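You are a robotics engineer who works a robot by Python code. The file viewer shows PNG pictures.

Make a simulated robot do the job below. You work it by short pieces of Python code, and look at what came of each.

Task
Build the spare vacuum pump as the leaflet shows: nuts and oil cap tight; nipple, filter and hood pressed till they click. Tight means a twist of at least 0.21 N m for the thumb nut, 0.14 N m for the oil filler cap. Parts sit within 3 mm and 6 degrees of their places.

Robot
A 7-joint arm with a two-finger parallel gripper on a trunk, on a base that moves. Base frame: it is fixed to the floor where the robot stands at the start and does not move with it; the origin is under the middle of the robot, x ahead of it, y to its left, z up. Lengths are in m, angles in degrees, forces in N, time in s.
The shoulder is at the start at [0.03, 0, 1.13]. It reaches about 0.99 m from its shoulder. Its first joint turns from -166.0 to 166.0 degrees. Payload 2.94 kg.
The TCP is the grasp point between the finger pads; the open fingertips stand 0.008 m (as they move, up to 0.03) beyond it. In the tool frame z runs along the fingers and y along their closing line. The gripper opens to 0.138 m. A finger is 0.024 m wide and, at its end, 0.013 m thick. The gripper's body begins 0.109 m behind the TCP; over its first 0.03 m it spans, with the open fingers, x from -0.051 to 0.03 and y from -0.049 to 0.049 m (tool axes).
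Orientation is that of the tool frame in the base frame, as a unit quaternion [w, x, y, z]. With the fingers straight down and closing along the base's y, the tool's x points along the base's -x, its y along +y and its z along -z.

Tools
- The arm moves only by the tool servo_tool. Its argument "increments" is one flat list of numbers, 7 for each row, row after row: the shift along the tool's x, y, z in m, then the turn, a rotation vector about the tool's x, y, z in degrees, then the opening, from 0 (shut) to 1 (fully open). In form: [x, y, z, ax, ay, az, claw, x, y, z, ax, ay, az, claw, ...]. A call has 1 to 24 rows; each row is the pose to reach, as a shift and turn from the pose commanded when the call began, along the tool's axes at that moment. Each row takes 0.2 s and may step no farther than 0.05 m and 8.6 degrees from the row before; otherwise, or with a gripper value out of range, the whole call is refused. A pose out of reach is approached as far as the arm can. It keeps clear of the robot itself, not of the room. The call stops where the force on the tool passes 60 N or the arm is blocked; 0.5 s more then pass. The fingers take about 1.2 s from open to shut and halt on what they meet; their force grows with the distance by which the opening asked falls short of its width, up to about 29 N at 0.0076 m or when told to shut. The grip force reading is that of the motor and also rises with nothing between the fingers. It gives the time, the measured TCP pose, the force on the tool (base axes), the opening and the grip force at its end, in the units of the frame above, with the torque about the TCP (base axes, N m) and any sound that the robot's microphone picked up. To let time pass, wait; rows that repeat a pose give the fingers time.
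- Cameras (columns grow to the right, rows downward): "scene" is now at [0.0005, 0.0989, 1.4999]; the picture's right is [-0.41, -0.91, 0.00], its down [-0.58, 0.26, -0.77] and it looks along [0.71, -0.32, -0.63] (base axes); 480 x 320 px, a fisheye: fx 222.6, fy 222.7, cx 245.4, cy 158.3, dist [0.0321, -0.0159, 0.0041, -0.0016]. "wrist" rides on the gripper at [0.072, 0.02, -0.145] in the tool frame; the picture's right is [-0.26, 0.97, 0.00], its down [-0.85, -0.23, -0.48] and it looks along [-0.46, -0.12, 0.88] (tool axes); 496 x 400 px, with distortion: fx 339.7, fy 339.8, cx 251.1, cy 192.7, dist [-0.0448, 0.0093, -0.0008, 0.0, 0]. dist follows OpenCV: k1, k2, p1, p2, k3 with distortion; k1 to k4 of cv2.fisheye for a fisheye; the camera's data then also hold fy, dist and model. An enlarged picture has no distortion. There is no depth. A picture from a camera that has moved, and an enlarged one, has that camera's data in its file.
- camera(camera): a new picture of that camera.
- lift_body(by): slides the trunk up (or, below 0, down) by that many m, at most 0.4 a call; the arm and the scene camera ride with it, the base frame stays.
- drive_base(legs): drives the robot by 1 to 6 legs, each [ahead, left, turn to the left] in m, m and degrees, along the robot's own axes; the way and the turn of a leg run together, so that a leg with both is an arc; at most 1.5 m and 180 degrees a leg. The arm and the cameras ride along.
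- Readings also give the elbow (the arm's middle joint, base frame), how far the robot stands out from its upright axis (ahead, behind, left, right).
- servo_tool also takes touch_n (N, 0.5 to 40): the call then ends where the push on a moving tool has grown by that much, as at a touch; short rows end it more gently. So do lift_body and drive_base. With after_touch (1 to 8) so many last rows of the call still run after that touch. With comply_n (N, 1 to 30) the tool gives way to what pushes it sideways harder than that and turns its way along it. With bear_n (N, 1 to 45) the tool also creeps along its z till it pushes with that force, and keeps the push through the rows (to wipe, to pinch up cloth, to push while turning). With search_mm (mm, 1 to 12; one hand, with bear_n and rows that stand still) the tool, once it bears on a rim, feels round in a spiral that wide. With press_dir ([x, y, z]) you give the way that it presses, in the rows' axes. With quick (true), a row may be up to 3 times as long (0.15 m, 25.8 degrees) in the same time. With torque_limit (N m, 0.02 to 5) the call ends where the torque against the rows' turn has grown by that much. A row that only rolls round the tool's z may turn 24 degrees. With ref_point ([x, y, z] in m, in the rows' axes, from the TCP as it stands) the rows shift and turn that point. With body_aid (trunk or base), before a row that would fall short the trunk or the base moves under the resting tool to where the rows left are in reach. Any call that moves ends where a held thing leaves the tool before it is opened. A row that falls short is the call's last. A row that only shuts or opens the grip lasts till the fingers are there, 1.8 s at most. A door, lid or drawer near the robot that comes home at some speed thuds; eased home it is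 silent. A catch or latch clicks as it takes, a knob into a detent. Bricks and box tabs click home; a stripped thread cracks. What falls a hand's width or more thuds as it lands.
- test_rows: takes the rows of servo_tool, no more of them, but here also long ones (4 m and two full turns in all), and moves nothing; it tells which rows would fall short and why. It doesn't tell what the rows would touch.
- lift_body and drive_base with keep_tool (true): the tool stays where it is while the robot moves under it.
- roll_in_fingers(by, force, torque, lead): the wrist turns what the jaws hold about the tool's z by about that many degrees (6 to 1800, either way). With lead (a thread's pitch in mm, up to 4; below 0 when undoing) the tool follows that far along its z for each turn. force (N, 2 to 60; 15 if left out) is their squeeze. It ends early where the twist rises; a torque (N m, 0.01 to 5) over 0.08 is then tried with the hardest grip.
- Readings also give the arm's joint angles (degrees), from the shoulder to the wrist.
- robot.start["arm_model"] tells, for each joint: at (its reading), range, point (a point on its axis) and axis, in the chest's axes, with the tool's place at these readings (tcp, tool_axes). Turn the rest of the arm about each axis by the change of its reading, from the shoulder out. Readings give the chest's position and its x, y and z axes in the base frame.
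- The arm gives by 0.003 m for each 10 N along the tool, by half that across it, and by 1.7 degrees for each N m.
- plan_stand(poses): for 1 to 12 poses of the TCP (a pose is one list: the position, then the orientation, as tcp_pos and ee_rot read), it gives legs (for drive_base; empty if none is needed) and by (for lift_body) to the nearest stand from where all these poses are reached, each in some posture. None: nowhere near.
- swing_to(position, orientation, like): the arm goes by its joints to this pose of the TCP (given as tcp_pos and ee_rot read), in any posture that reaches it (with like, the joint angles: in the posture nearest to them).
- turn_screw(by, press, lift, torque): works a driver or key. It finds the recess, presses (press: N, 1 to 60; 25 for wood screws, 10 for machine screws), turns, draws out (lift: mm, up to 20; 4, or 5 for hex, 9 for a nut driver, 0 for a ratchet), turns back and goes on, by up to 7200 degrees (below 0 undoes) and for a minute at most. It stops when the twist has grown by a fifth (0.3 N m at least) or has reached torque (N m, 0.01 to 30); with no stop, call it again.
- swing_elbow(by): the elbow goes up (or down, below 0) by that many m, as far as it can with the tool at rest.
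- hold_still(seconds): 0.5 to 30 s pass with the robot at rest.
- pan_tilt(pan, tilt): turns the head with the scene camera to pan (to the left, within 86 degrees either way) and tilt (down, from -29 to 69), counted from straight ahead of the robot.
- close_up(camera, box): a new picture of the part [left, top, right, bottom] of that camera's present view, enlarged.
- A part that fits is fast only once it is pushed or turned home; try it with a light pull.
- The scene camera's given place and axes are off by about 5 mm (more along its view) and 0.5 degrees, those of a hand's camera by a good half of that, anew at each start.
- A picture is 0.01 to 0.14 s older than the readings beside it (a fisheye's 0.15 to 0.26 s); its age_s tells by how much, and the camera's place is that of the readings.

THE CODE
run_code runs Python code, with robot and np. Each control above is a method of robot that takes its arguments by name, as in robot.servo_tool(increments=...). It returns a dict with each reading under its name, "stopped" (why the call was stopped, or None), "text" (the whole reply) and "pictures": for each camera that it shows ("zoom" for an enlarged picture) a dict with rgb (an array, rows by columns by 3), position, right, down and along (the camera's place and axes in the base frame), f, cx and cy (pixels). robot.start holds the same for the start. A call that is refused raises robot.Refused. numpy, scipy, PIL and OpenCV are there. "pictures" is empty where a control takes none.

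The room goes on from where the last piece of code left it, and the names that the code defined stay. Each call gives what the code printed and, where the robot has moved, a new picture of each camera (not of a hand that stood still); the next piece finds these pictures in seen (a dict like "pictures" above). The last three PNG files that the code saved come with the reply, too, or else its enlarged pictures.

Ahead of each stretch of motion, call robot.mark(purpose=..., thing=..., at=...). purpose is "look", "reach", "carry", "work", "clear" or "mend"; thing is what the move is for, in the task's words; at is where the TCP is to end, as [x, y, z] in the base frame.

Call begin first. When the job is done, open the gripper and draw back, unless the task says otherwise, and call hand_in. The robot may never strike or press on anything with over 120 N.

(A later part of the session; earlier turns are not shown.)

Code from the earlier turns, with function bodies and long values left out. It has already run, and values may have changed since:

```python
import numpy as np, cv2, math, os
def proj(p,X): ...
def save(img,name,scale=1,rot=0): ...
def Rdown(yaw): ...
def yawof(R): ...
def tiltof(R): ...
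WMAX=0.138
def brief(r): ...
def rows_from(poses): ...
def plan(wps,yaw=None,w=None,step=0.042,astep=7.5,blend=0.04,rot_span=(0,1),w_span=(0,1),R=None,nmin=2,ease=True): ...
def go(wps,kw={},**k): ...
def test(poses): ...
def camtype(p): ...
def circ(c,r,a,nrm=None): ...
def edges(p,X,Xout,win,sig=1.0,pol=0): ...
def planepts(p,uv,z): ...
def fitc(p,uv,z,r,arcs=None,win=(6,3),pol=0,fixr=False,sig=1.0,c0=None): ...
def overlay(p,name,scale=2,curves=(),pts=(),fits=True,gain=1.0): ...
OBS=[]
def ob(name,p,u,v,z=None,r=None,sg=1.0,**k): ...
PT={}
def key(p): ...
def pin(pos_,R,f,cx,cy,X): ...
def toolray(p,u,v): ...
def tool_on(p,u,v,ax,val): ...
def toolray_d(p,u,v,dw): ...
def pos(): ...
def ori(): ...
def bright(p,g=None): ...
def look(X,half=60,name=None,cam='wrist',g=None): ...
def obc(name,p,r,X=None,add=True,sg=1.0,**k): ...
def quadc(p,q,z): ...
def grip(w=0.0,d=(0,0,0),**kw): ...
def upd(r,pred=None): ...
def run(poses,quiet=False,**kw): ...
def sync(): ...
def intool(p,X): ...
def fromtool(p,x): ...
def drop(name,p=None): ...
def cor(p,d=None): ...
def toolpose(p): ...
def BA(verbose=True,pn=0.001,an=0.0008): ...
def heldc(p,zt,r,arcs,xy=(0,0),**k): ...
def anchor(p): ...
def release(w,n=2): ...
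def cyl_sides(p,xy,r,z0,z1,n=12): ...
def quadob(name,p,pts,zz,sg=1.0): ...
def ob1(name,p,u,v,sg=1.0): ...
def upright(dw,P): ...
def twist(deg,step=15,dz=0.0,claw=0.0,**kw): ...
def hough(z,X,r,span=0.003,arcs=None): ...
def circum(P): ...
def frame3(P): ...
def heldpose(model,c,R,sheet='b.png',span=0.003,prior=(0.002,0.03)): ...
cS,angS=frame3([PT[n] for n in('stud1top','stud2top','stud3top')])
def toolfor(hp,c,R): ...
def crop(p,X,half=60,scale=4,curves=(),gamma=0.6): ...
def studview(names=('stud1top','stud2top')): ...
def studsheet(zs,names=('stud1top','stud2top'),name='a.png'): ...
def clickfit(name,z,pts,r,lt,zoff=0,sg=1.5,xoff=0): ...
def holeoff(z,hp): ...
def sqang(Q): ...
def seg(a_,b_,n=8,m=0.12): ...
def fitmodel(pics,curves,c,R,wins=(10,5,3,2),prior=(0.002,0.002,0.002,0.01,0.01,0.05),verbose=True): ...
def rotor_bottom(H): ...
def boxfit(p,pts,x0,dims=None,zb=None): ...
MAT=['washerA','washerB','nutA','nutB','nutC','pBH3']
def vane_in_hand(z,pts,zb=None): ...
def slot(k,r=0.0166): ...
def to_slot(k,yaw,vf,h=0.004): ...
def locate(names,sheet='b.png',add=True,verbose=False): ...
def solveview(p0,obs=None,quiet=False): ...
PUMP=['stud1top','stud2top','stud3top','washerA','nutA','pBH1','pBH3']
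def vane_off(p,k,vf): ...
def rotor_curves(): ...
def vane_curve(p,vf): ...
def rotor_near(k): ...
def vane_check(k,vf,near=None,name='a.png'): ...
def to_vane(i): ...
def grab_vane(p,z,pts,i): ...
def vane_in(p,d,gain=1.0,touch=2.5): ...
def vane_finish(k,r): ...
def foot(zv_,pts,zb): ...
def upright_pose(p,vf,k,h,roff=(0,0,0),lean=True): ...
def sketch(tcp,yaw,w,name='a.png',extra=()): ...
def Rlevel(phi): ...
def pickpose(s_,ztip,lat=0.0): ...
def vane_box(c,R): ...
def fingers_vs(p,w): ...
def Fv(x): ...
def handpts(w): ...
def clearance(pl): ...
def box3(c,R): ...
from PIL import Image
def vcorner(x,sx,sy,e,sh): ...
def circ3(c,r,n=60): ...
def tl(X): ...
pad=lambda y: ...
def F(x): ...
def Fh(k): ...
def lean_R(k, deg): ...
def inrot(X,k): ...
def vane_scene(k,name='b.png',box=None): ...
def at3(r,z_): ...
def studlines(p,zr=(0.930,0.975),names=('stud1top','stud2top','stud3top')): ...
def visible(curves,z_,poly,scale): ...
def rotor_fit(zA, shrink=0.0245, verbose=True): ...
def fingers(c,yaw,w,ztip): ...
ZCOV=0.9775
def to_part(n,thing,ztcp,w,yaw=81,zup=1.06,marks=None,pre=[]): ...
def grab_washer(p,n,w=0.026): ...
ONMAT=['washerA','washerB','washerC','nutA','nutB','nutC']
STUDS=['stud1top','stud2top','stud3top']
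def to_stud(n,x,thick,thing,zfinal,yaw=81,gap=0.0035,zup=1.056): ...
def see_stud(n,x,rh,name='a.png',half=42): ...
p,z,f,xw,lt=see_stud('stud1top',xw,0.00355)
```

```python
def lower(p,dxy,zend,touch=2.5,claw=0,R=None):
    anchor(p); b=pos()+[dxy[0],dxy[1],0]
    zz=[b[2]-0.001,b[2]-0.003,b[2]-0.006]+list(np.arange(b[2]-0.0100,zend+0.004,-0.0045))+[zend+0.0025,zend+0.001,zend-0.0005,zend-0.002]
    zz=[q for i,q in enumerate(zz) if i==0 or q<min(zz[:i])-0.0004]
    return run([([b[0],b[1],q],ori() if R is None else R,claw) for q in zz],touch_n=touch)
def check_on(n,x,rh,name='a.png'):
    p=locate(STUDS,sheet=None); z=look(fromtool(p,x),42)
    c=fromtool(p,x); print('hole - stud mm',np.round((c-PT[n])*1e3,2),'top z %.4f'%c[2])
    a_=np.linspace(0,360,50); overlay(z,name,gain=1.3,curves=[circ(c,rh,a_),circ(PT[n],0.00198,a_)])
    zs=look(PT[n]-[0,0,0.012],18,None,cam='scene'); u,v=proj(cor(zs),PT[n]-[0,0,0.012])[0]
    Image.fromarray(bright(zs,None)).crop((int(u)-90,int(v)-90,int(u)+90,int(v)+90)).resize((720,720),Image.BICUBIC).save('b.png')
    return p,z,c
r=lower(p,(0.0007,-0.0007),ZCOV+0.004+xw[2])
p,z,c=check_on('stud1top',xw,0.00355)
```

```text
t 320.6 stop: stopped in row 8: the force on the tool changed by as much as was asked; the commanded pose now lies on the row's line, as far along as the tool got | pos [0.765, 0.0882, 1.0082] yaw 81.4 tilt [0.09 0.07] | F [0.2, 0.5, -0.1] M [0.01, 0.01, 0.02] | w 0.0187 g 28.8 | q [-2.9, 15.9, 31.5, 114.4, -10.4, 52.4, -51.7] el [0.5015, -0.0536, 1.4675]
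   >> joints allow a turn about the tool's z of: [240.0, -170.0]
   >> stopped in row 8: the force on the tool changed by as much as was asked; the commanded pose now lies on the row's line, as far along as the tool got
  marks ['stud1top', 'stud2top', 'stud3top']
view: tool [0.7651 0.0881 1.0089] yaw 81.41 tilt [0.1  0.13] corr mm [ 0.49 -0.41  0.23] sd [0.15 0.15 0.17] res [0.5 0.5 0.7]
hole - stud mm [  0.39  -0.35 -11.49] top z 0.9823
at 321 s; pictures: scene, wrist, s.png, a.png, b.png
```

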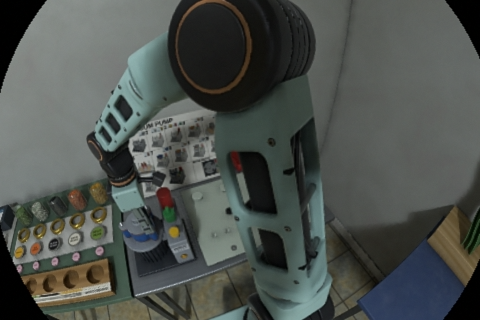

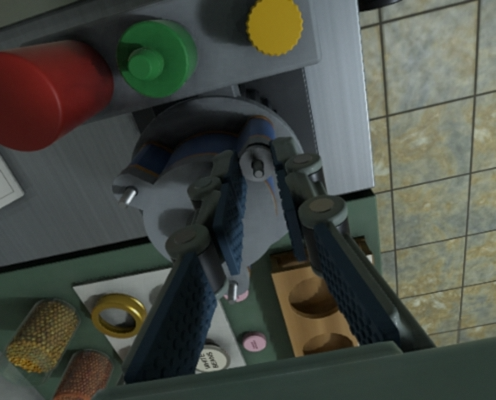

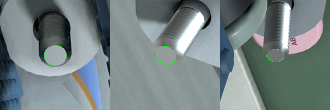

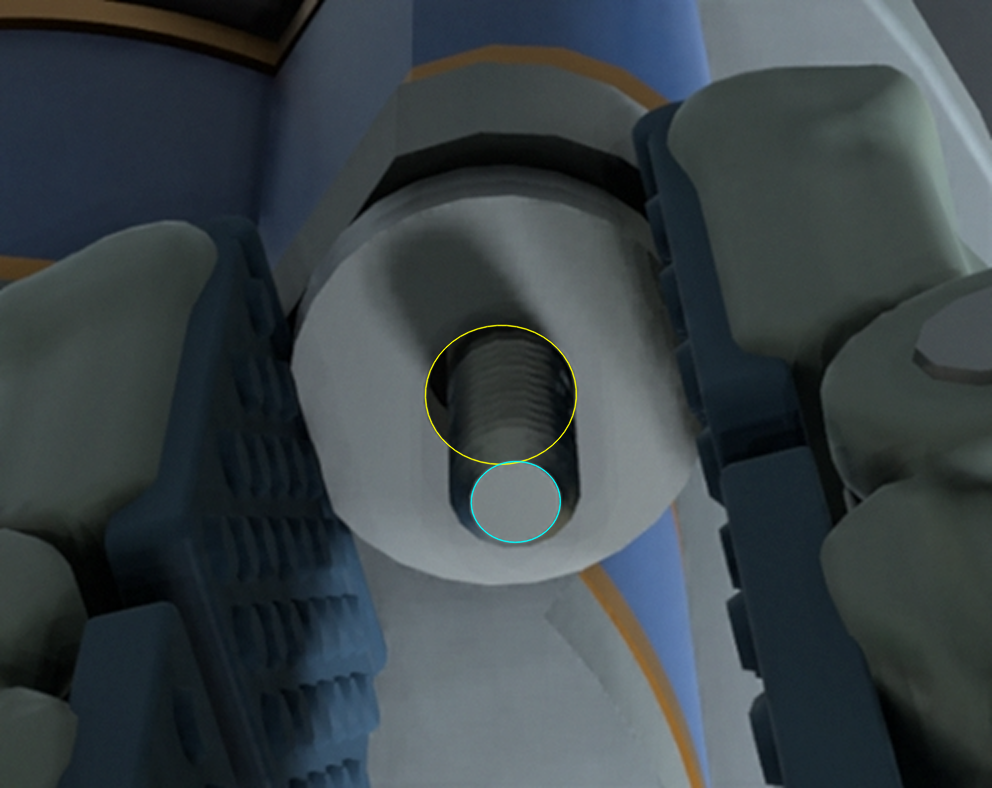

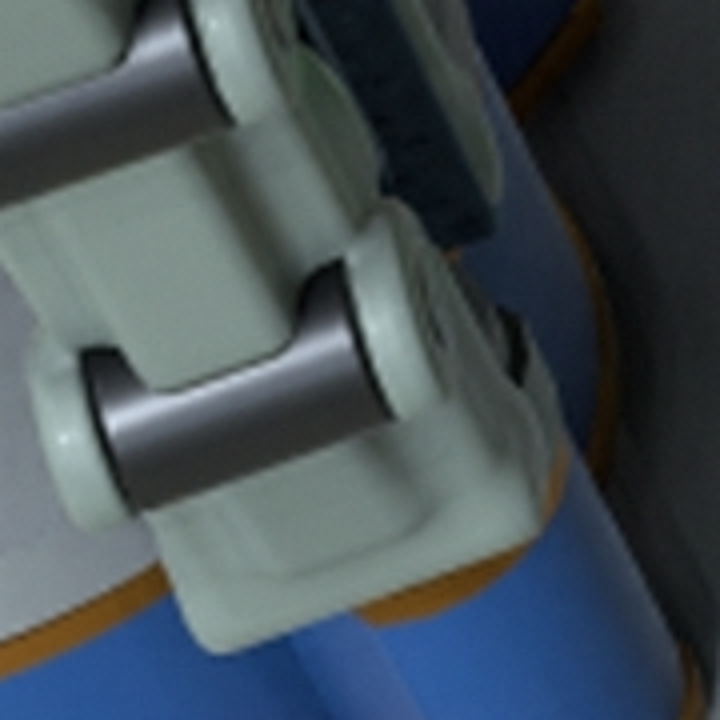

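```python
anchor(p); robot.mark(purpose='clear',thing='washer',at=list(pos()+[0,0,0.045]))
r=grip(0.030)
z0=look(PT['stud1top']-[0,0,0.012],42); f=fitc(z0,None,0.9815,0.010,c0=PT['stud1top'],arcs=[(angS+225,angS+315),(angS+45,angS+135)],win=(8,3)); print('washer',f['c']-PT['stud1top'],f['r']*2e3)
p,z=to_part('washerB','washer',0.8415,0.030,zup=1.052,marks=['washerB','nutA','nutB','nutC'])
zs3=look(cS+[0,0,-0.02],20,'c.png',cam='scene')
```

```text
t 321.2 stop: None | pos [0.765, 0.0883, 1.0083] yaw 81.4 tilt [0. 0.] | F [-0.4, 0.7, 0.7] M [0.02, 0.0, -0.02] | w 0.0294 g 0.0 | q [-2.9, 15.9, 31.5, 114.4, -10.4, 52.4, -51.7] el [0.5006, -0.0562, 1.4685]
   >> mean force: [-0.18, 0.2, 0.42]
   >> joints allow a turn about the tool's z of: [240.0, -170.0]
washer [ 0.0012  0.     -0.0122] 19.961711852104393
t 324.2 stop: None | pos [0.6641, -0.1265, 0.8421] yaw 80.9 tilt [0. 0.] | F [-0.5, -0.5, 0.8] M [0.0, 0.02, 0.01] | w 0.03 g 0.1 | q [12.2, 24.2, 9.1, 141.5, -14.5, 15.0, -80.9] el [0.5425, -0.1219, 1.4443]
   >> joints allow a turn about the tool's z of: [330.0, -140.0]
  marks ['washerB']
view: tool [ 0.6644 -0.1271  0.8418] yaw 80.94 tilt [0.14 0.05] corr mm [-0.6  -0.21 -0.02] sd [0.16 0.19 1.  ] res [0.]
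part in tool [ 0.97 -2.14 30.94]
at 324 s; pictures: scene, wrist, b.png, a.png, c.png
```

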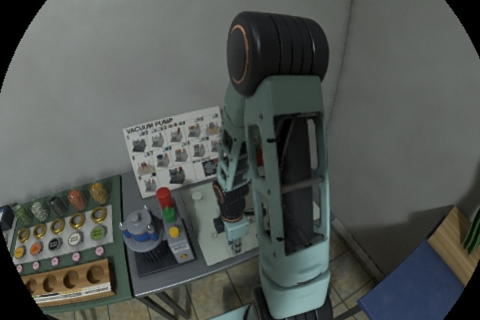

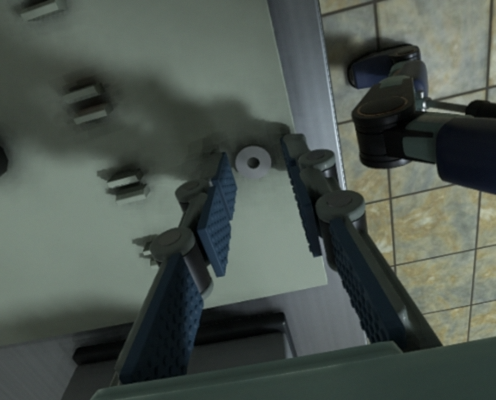

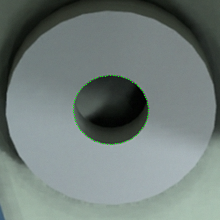

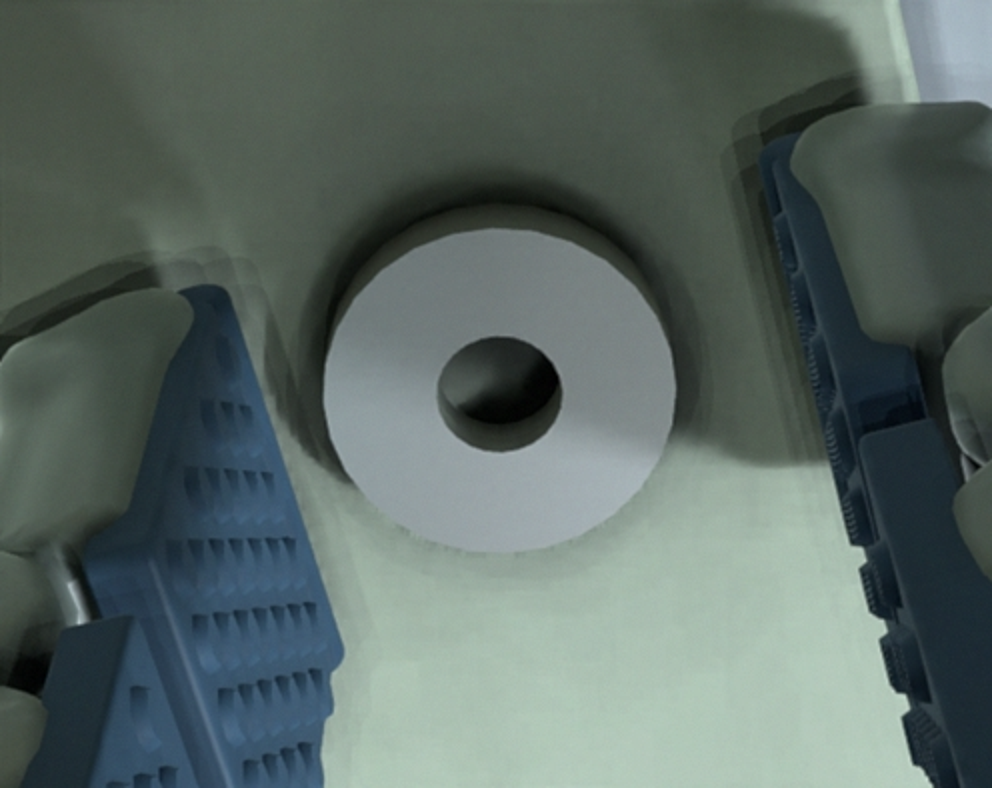

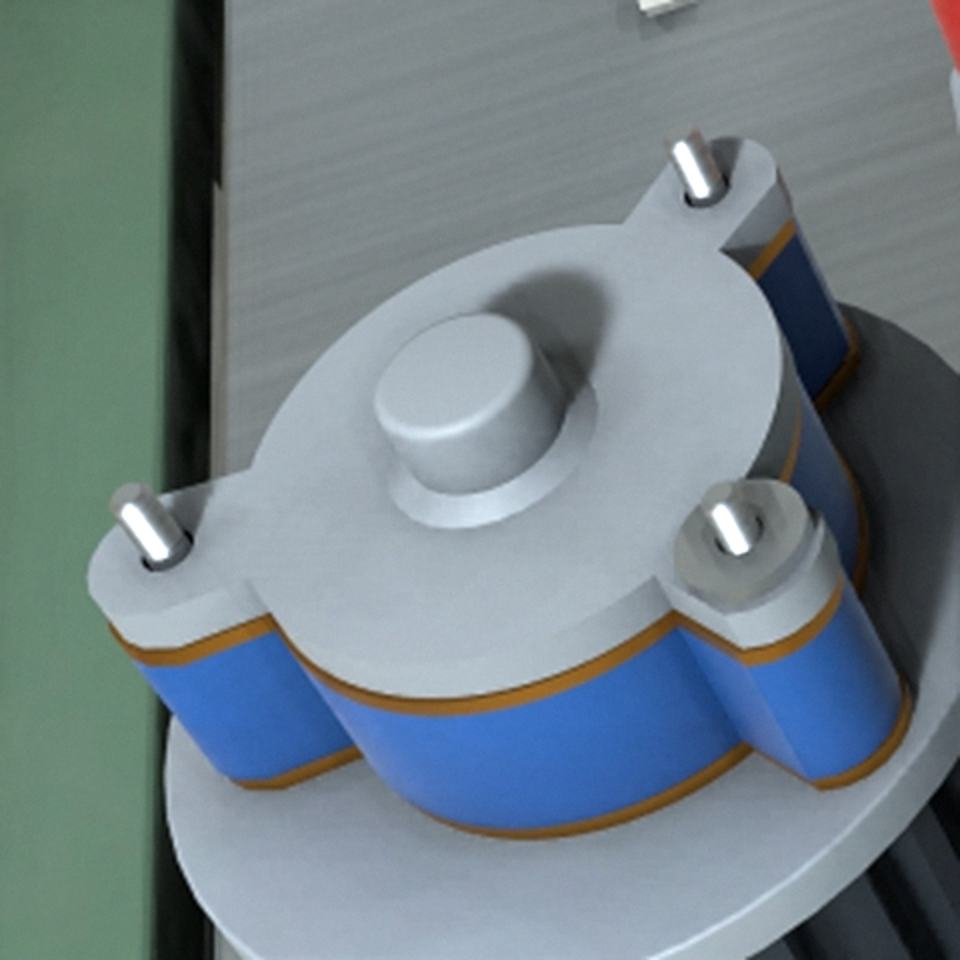

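```python
def scene_stud(n,zs=None,extra=[]):
    zs=zs or look(PT[n]-[0,0,0.008],18,None,cam='scene'); pc=cor(zs); X=PT[n]; u,v=proj(pc,X-[0,0,0.008])[0]; hw=55; s_=6
    im=np.array(Image.fromarray(bright(zs,None)).crop((int(u)-hw,int(v)-hw,int(u)+hw,int(v)+hw)).resize((2*hw*s_,2*hw*s_),Image.BICUBIC))
    a_=np.linspace(0,360,60); so=np.array([-0.0006,0.0003,0])
    for zz,rr in [(X[2],0.002)]+extra:
        uv=(proj(pc,circ(np.array([X[0],X[1],zz])+so,rr,a_))-[int(u)-hw,int(v)-hw]+0.5)*s_
        for q in uv[::2]: cv2.circle(im,(int(q[0]),int(q[1])),1,(255,255,0),-1)
    return im
save(scene_stud('stud1top',extra=[(0.9815,0.010),(0.9775,0.010)]),'c.png')
p,z,xw=grab_washer(p,'washerB')
```

```text
t 325.7 stop: stopped in row 5: the force on the tool changed by as much as was asked; the commanded pose now lies on the row's line, as far along as the tool got | pos [0.6686, -0.1286, 0.837] yaw 80.9 tilt [0.09 0.07] | F [-0.3, 0.1, 0.6] M [0.01, -0.01, 0.02] | w 0.0257 g 0.2 | q [12.0, 25.3, 8.7, 140.9, -14.8, 14.5, -80.8] el [0.5476, -0.1201, 1.4435]
   >> joints allow a turn about the tool's z of: [330.0, -140.0]
   >> stopped in row 5: the force on the tool changed by as much as was asked; the commanded pose now lies on the row's line, as far along as the tool got
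t 326.5 stop: None | pos [0.6686, -0.1286, 0.837] yaw 80.9 tilt [0.09 0.07] | F [0.8, -0.2, -0.3] M [0.0, 0.02, 0.01] | w 0.0198 g 28.9 | q [12.0, 25.3, 8.7, 140.9, -14.8, 14.5, -80.7] el [0.5475, -0.1195, 1.4423]
   >> joints allow a turn about the tool's z of: [330.0, -140.0]
  marks []
view: tool [ 0.6676 -0.1286  0.8388] yaw 80.96 tilt [0.12 0.06] corr mm [0. 0. 0.] sd [1. 1. 1.] res []
held: tool xyz mm [-0.95 -0.04 28.03] d 7.11 res 0.03 inl 1.00
held: tool xyz mm [-0.23  0.13 28.03] d 21.34 res 0.43 inl 0.84
at 327 s; pictures: scene, wrist, c.png, a.png
```

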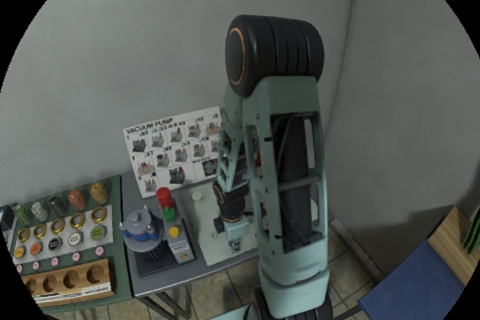

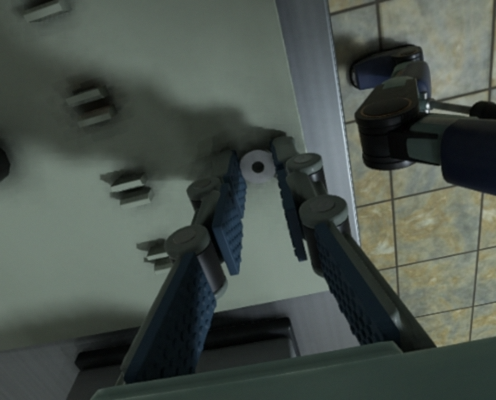

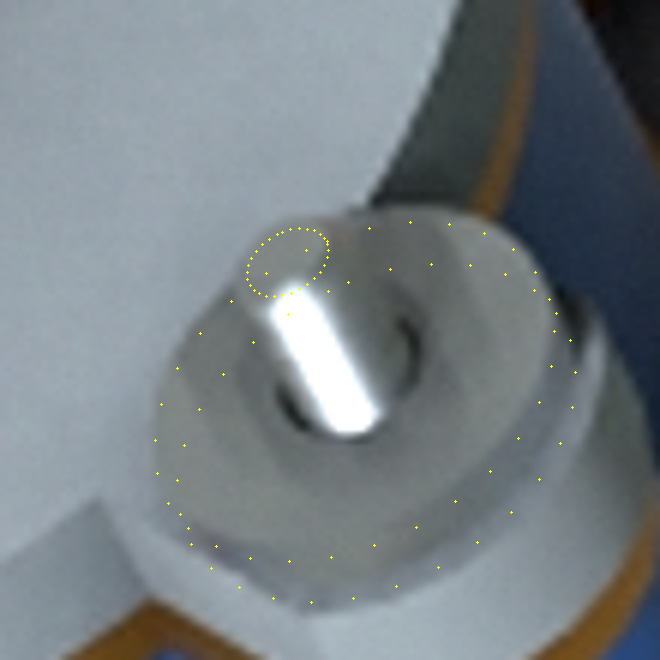

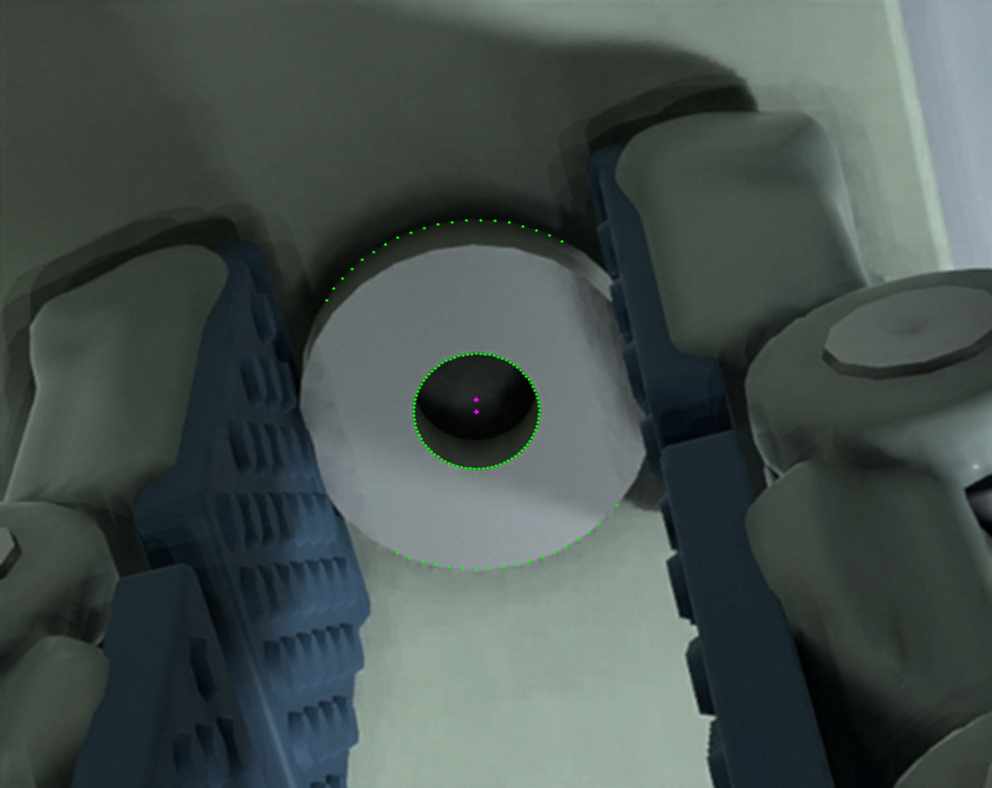

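```python
f,xw=heldc(z,0.0267,0.00355,None)
ONMAT.remove('washerB'); MAT.remove('washerB')
r=to_stud('stud2top',xw,0.004,'washer',1.008,gap=0.003)
p,z,f,xw,lt=see_stud('stud2top',xw,0.00355)
```

```text
held: tool xyz mm [-0.38  0.09 26.7 ] d 7.06 res 0.01 inl 1.00
t 329.6 stop: None | pos [0.8372, 0.0728, 1.0281] yaw 80.9 tilt [0.09 0.07] | F [0.5, -0.5, -0.5] M [-0.03, -0.04, -0.02] | w 0.0198 g 29.0 | q [-2.8, 23.6, 29.1, 99.7, -13.0, 60.0, -54.6] el [0.5471, -0.0612, 1.4468]
   >> joints allow a turn about the tool's z of: [290.0, -150.0]
  marks ['stud1top']
view: tool [0.838  0.0737 1.0289] yaw 80.99 tilt [0.19 0.03] corr mm [-1.    0.84  0.54] sd [0.44 0.25 0.98] res [0.1]
held: tool xyz mm [-0.41  0.11 26.7 ] d 7.09 res 0.02 inl 0.99
hole - stud mm [-1.51 -0.74  8.18]
at 330 s; pictures: scene, wrist, s.png, a.png
```

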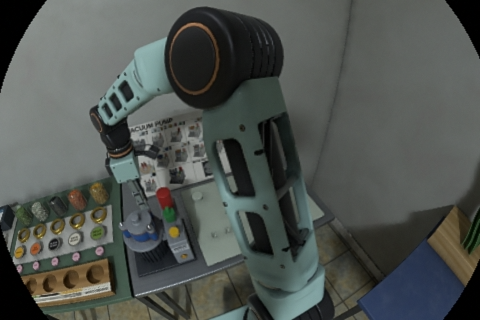

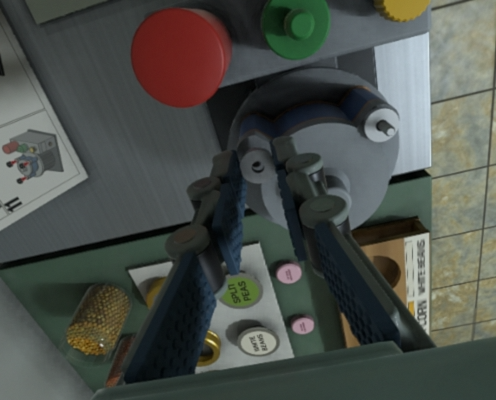

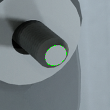

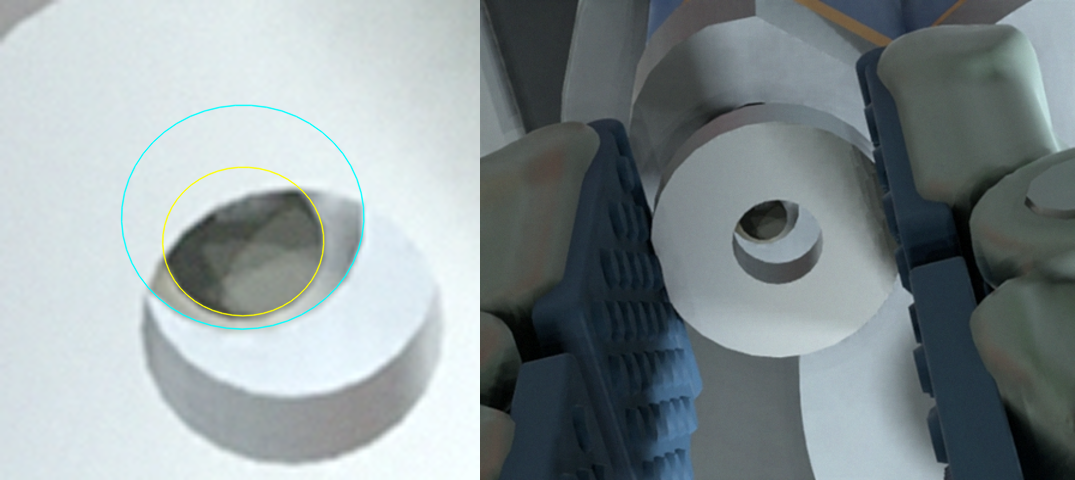

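```python
r=lower(p,(0.0010,0.0010),ZCOV+0.004+xw[2])
p,z,c=check_on('stud2top',xw,0.00355)
```

```text
t 331.5 stop: stopped in row 7: the force on the tool changed by as much as was asked; the commanded pose now lies on the row's line, as far along as the tool got | pos [0.8402, 0.0756, 1.0116] yaw 80.9 tilt [0.09 0.07] | F [0.3, -0.8, 0.4] M [0.04, -0.03, 0.02] | w 0.0188 g 28.9 | q [-3.5, 25.3, 28.5, 100.4, -14.0, 57.7, -53.8] el [0.5577, -0.0596, 1.4383]
   >> joints allow a turn about the tool's z of: [280.0, -150.0]
   >> stopped in row 7: the force on the tool changed by as much as was asked; the commanded pose now lies on the row's line, as far along as the tool got
  marks ['stud1top', 'stud2top']
view: tool [0.8401 0.0753 1.0111] yaw 80.90 tilt [0.09 0.02] corr mm [-0.08  0.87 -0.29] sd [0.15 0.15 0.19] res [0.6 0.7]
hole - stud mm [ 0.49  0.82 -9.55] top z 0.9844
at 332 s; pictures: scene, wrist, s.png, a.png, b.png
```

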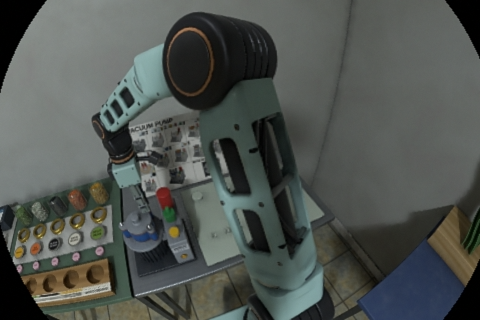

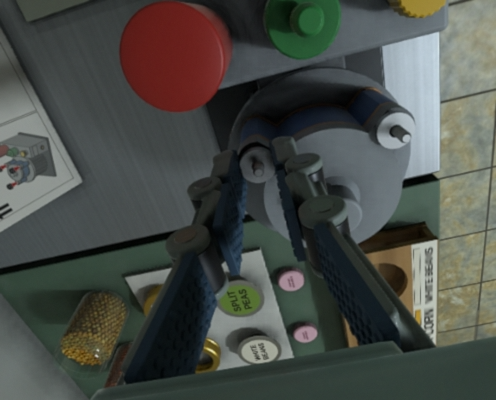

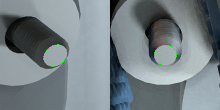

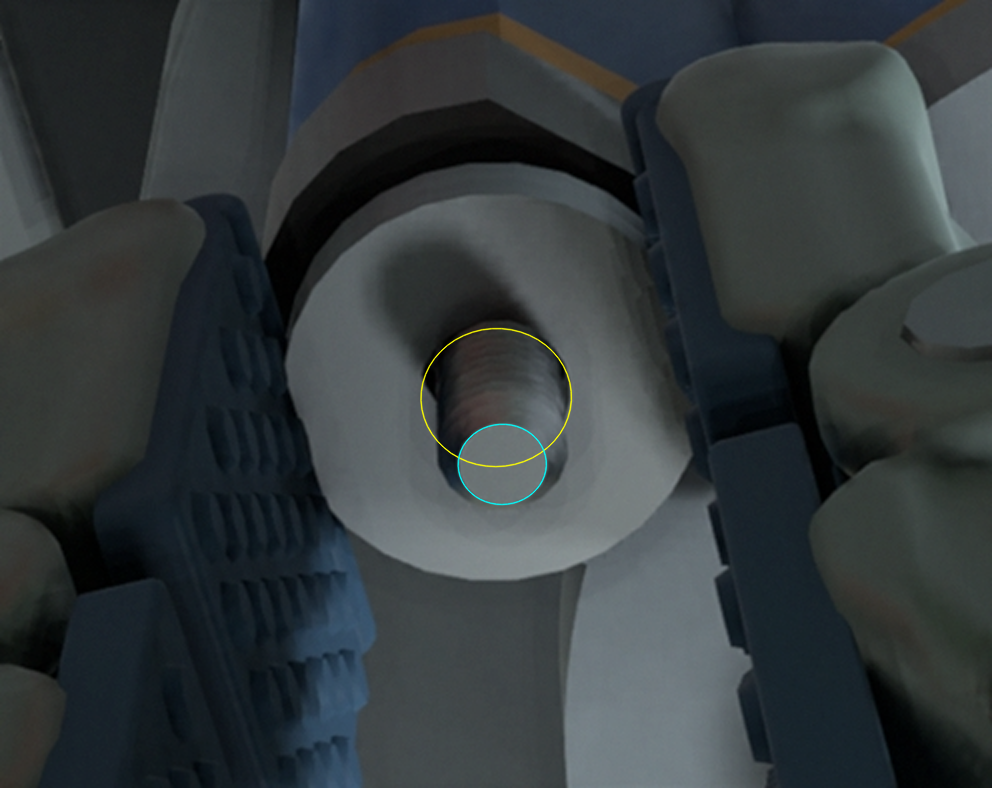

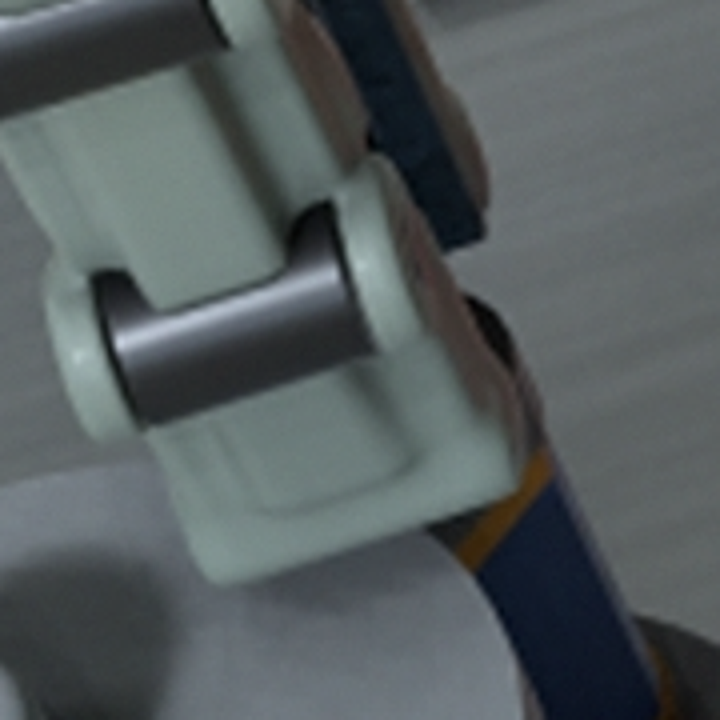

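```python
def slide_in(p,d,n=2.5,hold=3):
    anchor(p); b=pos(); dd=-np.array([d[0],d[1],0])
    return run([(b+dd*f,ori(),0) for f in [0.45,0.85,1.15]+[1.25]*hold],bear_n=n)
r=slide_in(p,c-PT['stud2top'])
p,z,c=check_on('stud2top',xw,0.00355)
```

```text
t 333.1 stop: None | pos [0.8381, 0.0754, 1.0085] yaw 80.9 tilt [0.09 0.07] | F [-0.6, 0.3, 0.0] M [-0.01, 0.0, 0.0] | w 0.0188 g 28.9 | q [-3.4, 25.4, 28.5, 100.8, -14.1, 57.3, -53.8] el [0.5586, -0.0625, 1.4416]
   >> mean force: [0.29, -0.04, -0.37]
   >> joints allow a turn about the tool's z of: [280.0, -150.0]
  marks ['stud1top', 'stud2top']
view: tool [0.8395 0.0744 1.0091] yaw 80.97 tilt [ 0.16 -0.  ] corr mm [-0.13  0.59  0.53] sd [0.15 0.15 0.18] res [0.6 0.6]
hole - stud mm [ -0.08  -0.1  -11.59] top z 0.9824
at 333 s; pictures: scene, wrist, s.png, a.png, b.png
```

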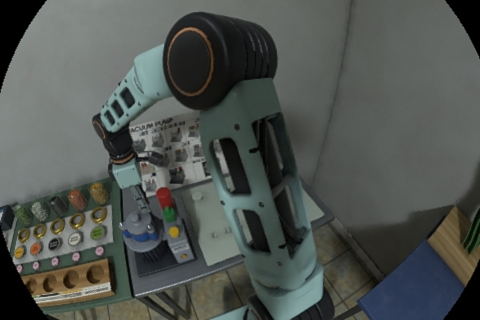

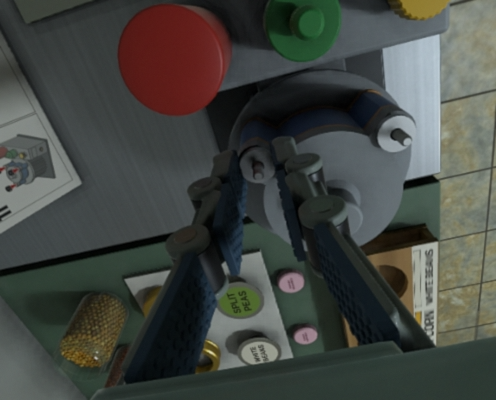

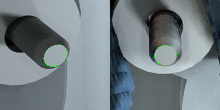

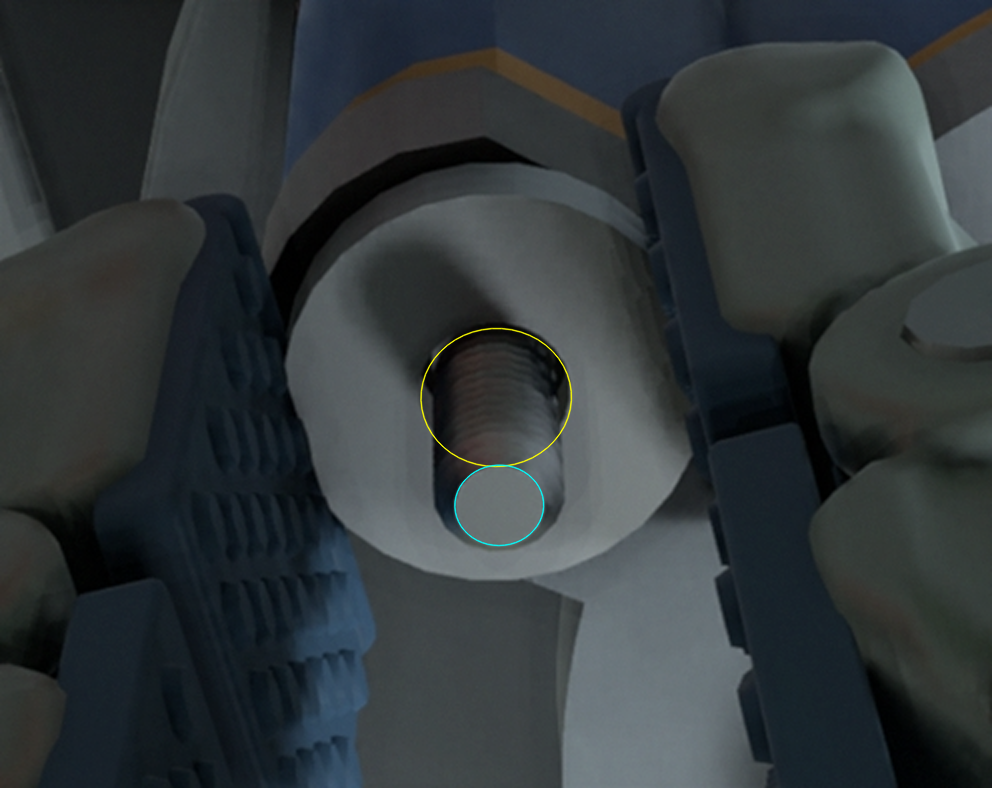

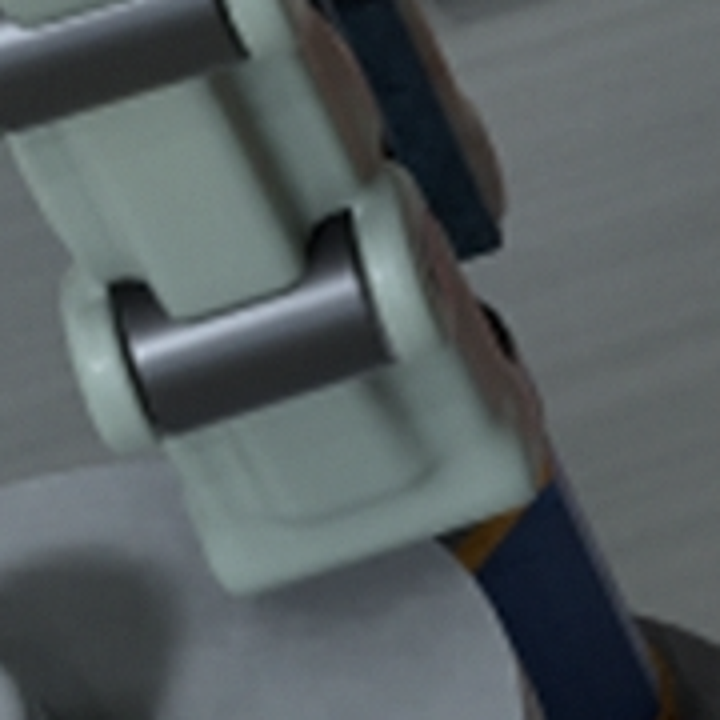

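```python
anchor(p); robot.mark(purpose='clear',thing='washer',at=list(pos()+[0,0,0.045]))
r=grip(0.030)
p,z=to_part('washerC','washer',0.8415,0.030,zup=1.058,marks=['washerC','nutA','nutB','nutC'])
save(np.hstack([scene_stud(n,extra=[(0.9815,0.010),(0.9775,0.010)]) for n in STUDS[:2]]),'c.png')
```

```text
t 333.7 stop: None | pos [0.838, 0.0754, 1.0086] yaw 80.9 tilt [0.09 0.07] | F [0.3, -0.2, 0.6] M [0.02, 0.01, -0.02] | w 0.03 g 0.1 | q [-3.4, 25.4, 28.5, 100.8, -14.1, 57.3, -53.8] el [0.5586, -0.0625, 1.4416]
   >> mean force: [-0.09, -0.25, 0.12]
   >> joints allow a turn about the tool's z of: [280.0, -150.0]
t 338.0 stop: None | pos [0.8005, -0.497, 0.8436] yaw 80.9 tilt [0. 0.] | F [0.2, 0.4, 0.4] M [-0.01, 0.04, -0.01] | w 0.03 g 0.0 | q [43.4, 56.5, 12.9, 72.1, -13.5, 52.8, -118.9] el [0.5714, -0.3078, 1.2994]
   >> joints allow a turn about the tool's z of: [330.0, -70.0]
  marks ['washerC']
view: tool [ 0.8024 -0.4978  0.8428] yaw 80.90 tilt [0.05 0.02] corr mm [-0.98  1.01  0.1 ] sd [0.17 0.19 1.  ] res [0.1]
part in tool [-0.61 -0.23 32.16]
at 338 s; pictures: scene, wrist, b.png, a.png, c.png
```

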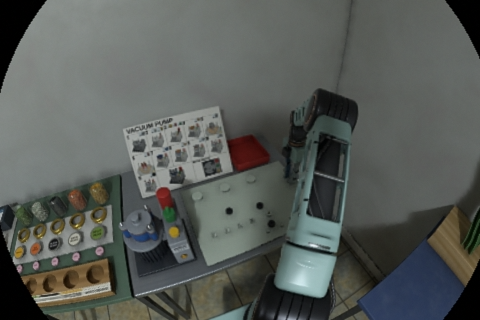

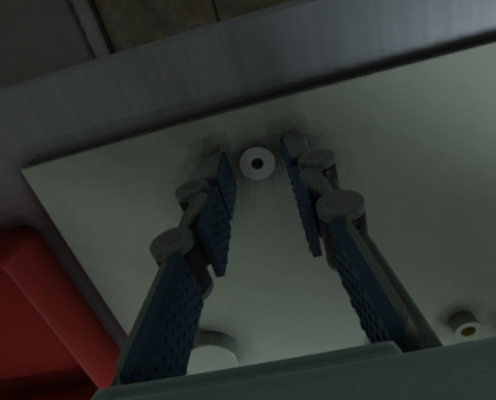

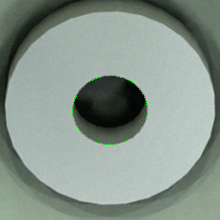

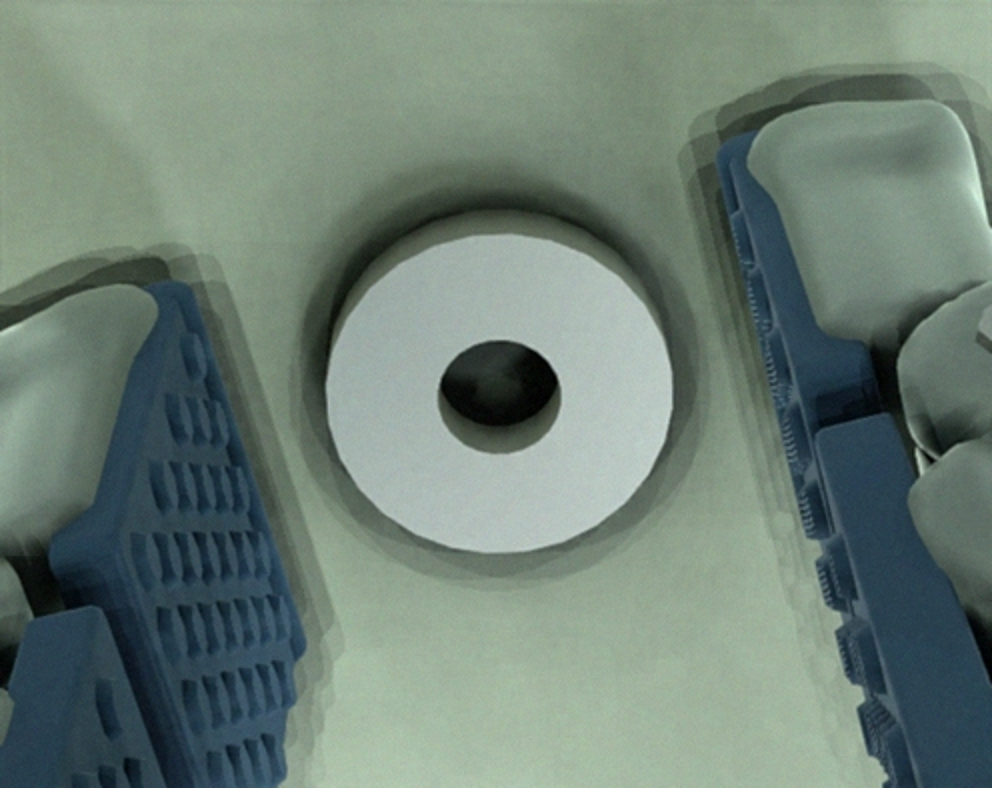

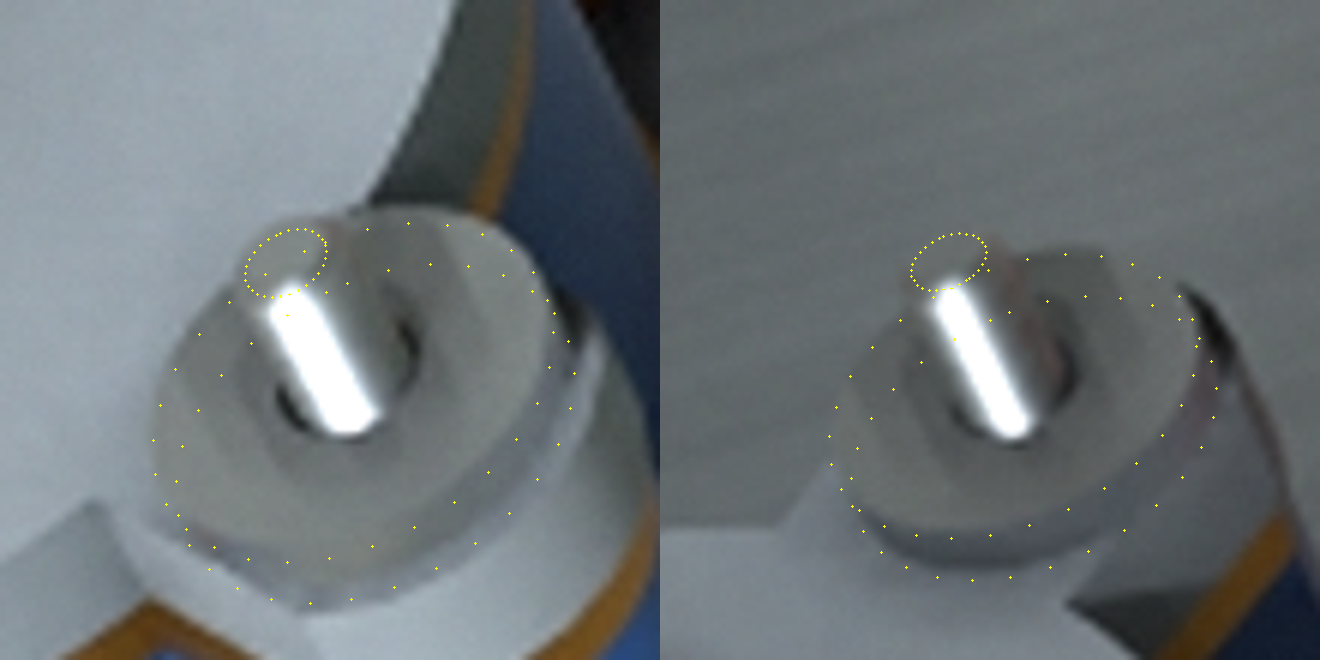

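```python
zz_=[o['p'] for o in OBS if o['n']=='stud1top'][-3:]
ims=[]; a_=np.linspace(0,360,60)
for q in zz_[-2:]:
    q['_fits']=[]; X=PT['stud1top']
    overlay(q,'t.png',gain=1.3,curves=[circ([X[0],X[1],0.9815],0.010,a_),circ([X[0],X[1],0.9815],0.00355,a_),circ([X[0],X[1],0.9775],0.010,a_)]); ims.append(np.array(Image.open('t.png')))
save(np.hstack(ims),'c.png')
```

```text
at 338 s; pictures: t.png, c.png
```

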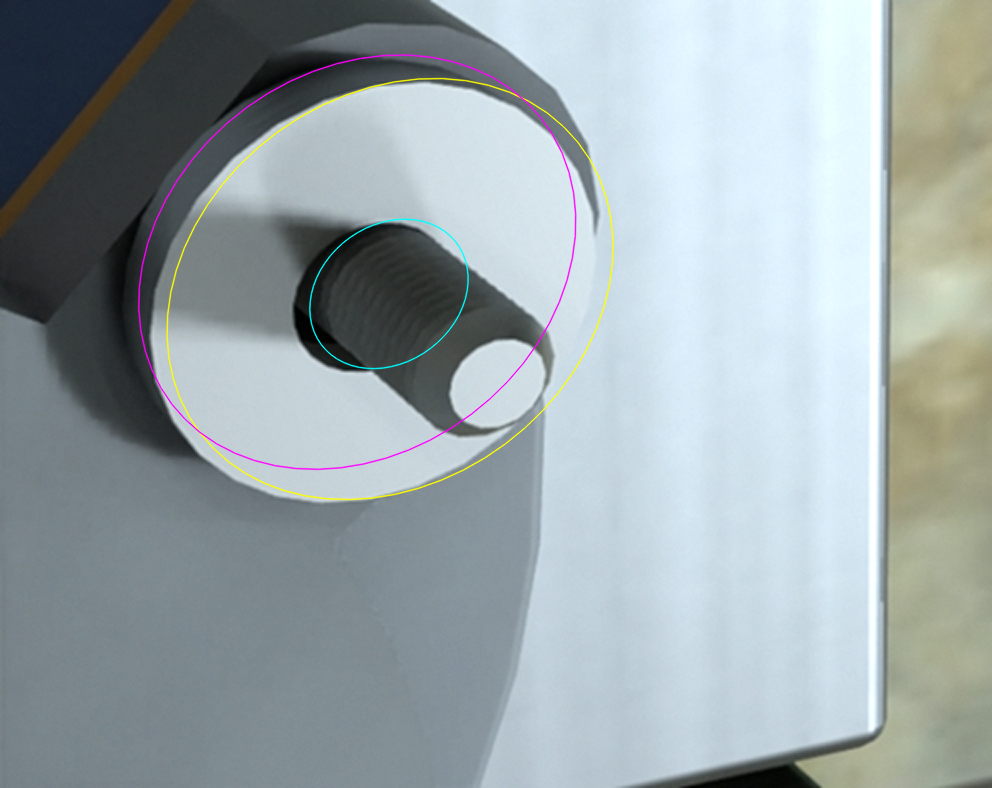

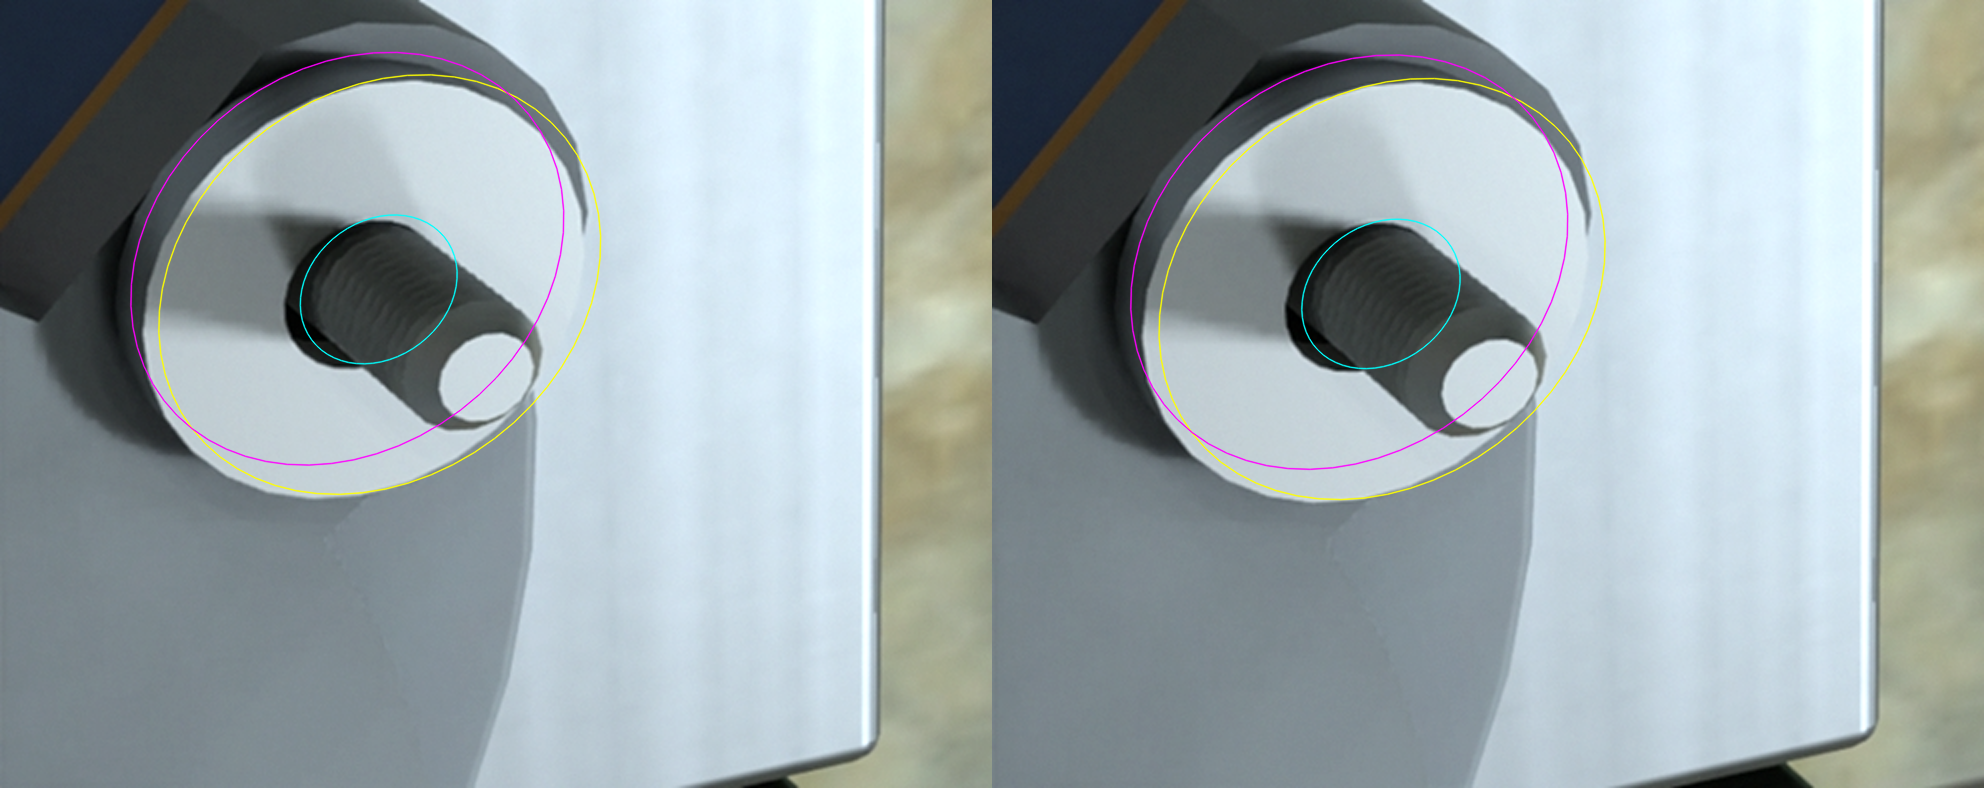

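```python
p,z,xw=grab_washer(p,'washerC')
f,xw=heldc(z,0.0267,0.00355,None)
```

```text
t 339.5 stop: stopped in row 5: the force on the tool changed by as much as was asked; the commanded pose now lies on the row's line, as far along as the tool got | pos [0.8031, -0.4971, 0.8367] yaw 80.9 tilt [0. 0.] | F [-1.0, -0.6, 1.0] M [0.03, 0.01, 0.0] | w 0.026 g 0.0 | q [43.1, 57.1, 12.9, 71.9, -13.6, 52.5, -118.7] el [0.5702, -0.3078, 1.2974]
   >> joints allow a turn about the tool's z of: [330.0, -70.0]
   >> stopped in row 5: the force on the tool changed by as much as was asked; the commanded pose now lies on the row's line, as far along as the tool got
t 340.0 stop: None | pos [0.803, -0.4971, 0.8367] yaw 80.9 tilt [0. 0.] | F [-0.9, -0.2, 0.0] M [-0.01, 0.01, 0.04] | w 0.0201 g 29.1 | q [43.1, 57.1, 12.9, 71.9, -13.6, 52.5, -118.7] el [0.5702, -0.3078, 1.2974]
   >> joints allow a turn about the tool's z of: [330.0, -70.0]
  marks []
view: tool [ 0.8037 -0.496   0.8376] yaw 80.86 tilt [0.07 0.01] corr mm [0. 0. 0.] sd [1. 1. 1.] res []
held: tool xyz mm [ 0.73  0.08 26.84] d 7.08 res 0.03 inl 1.00
held: tool xyz mm [ 0.74  0.09 26.84] d 19.87 res 0.21 inl 1.00
held: tool xyz mm [ 0.8   0.09 26.7 ] d 7.07 res 0.06 inl 1.00
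at 340 s; pictures: scene, wrist, a.png
```

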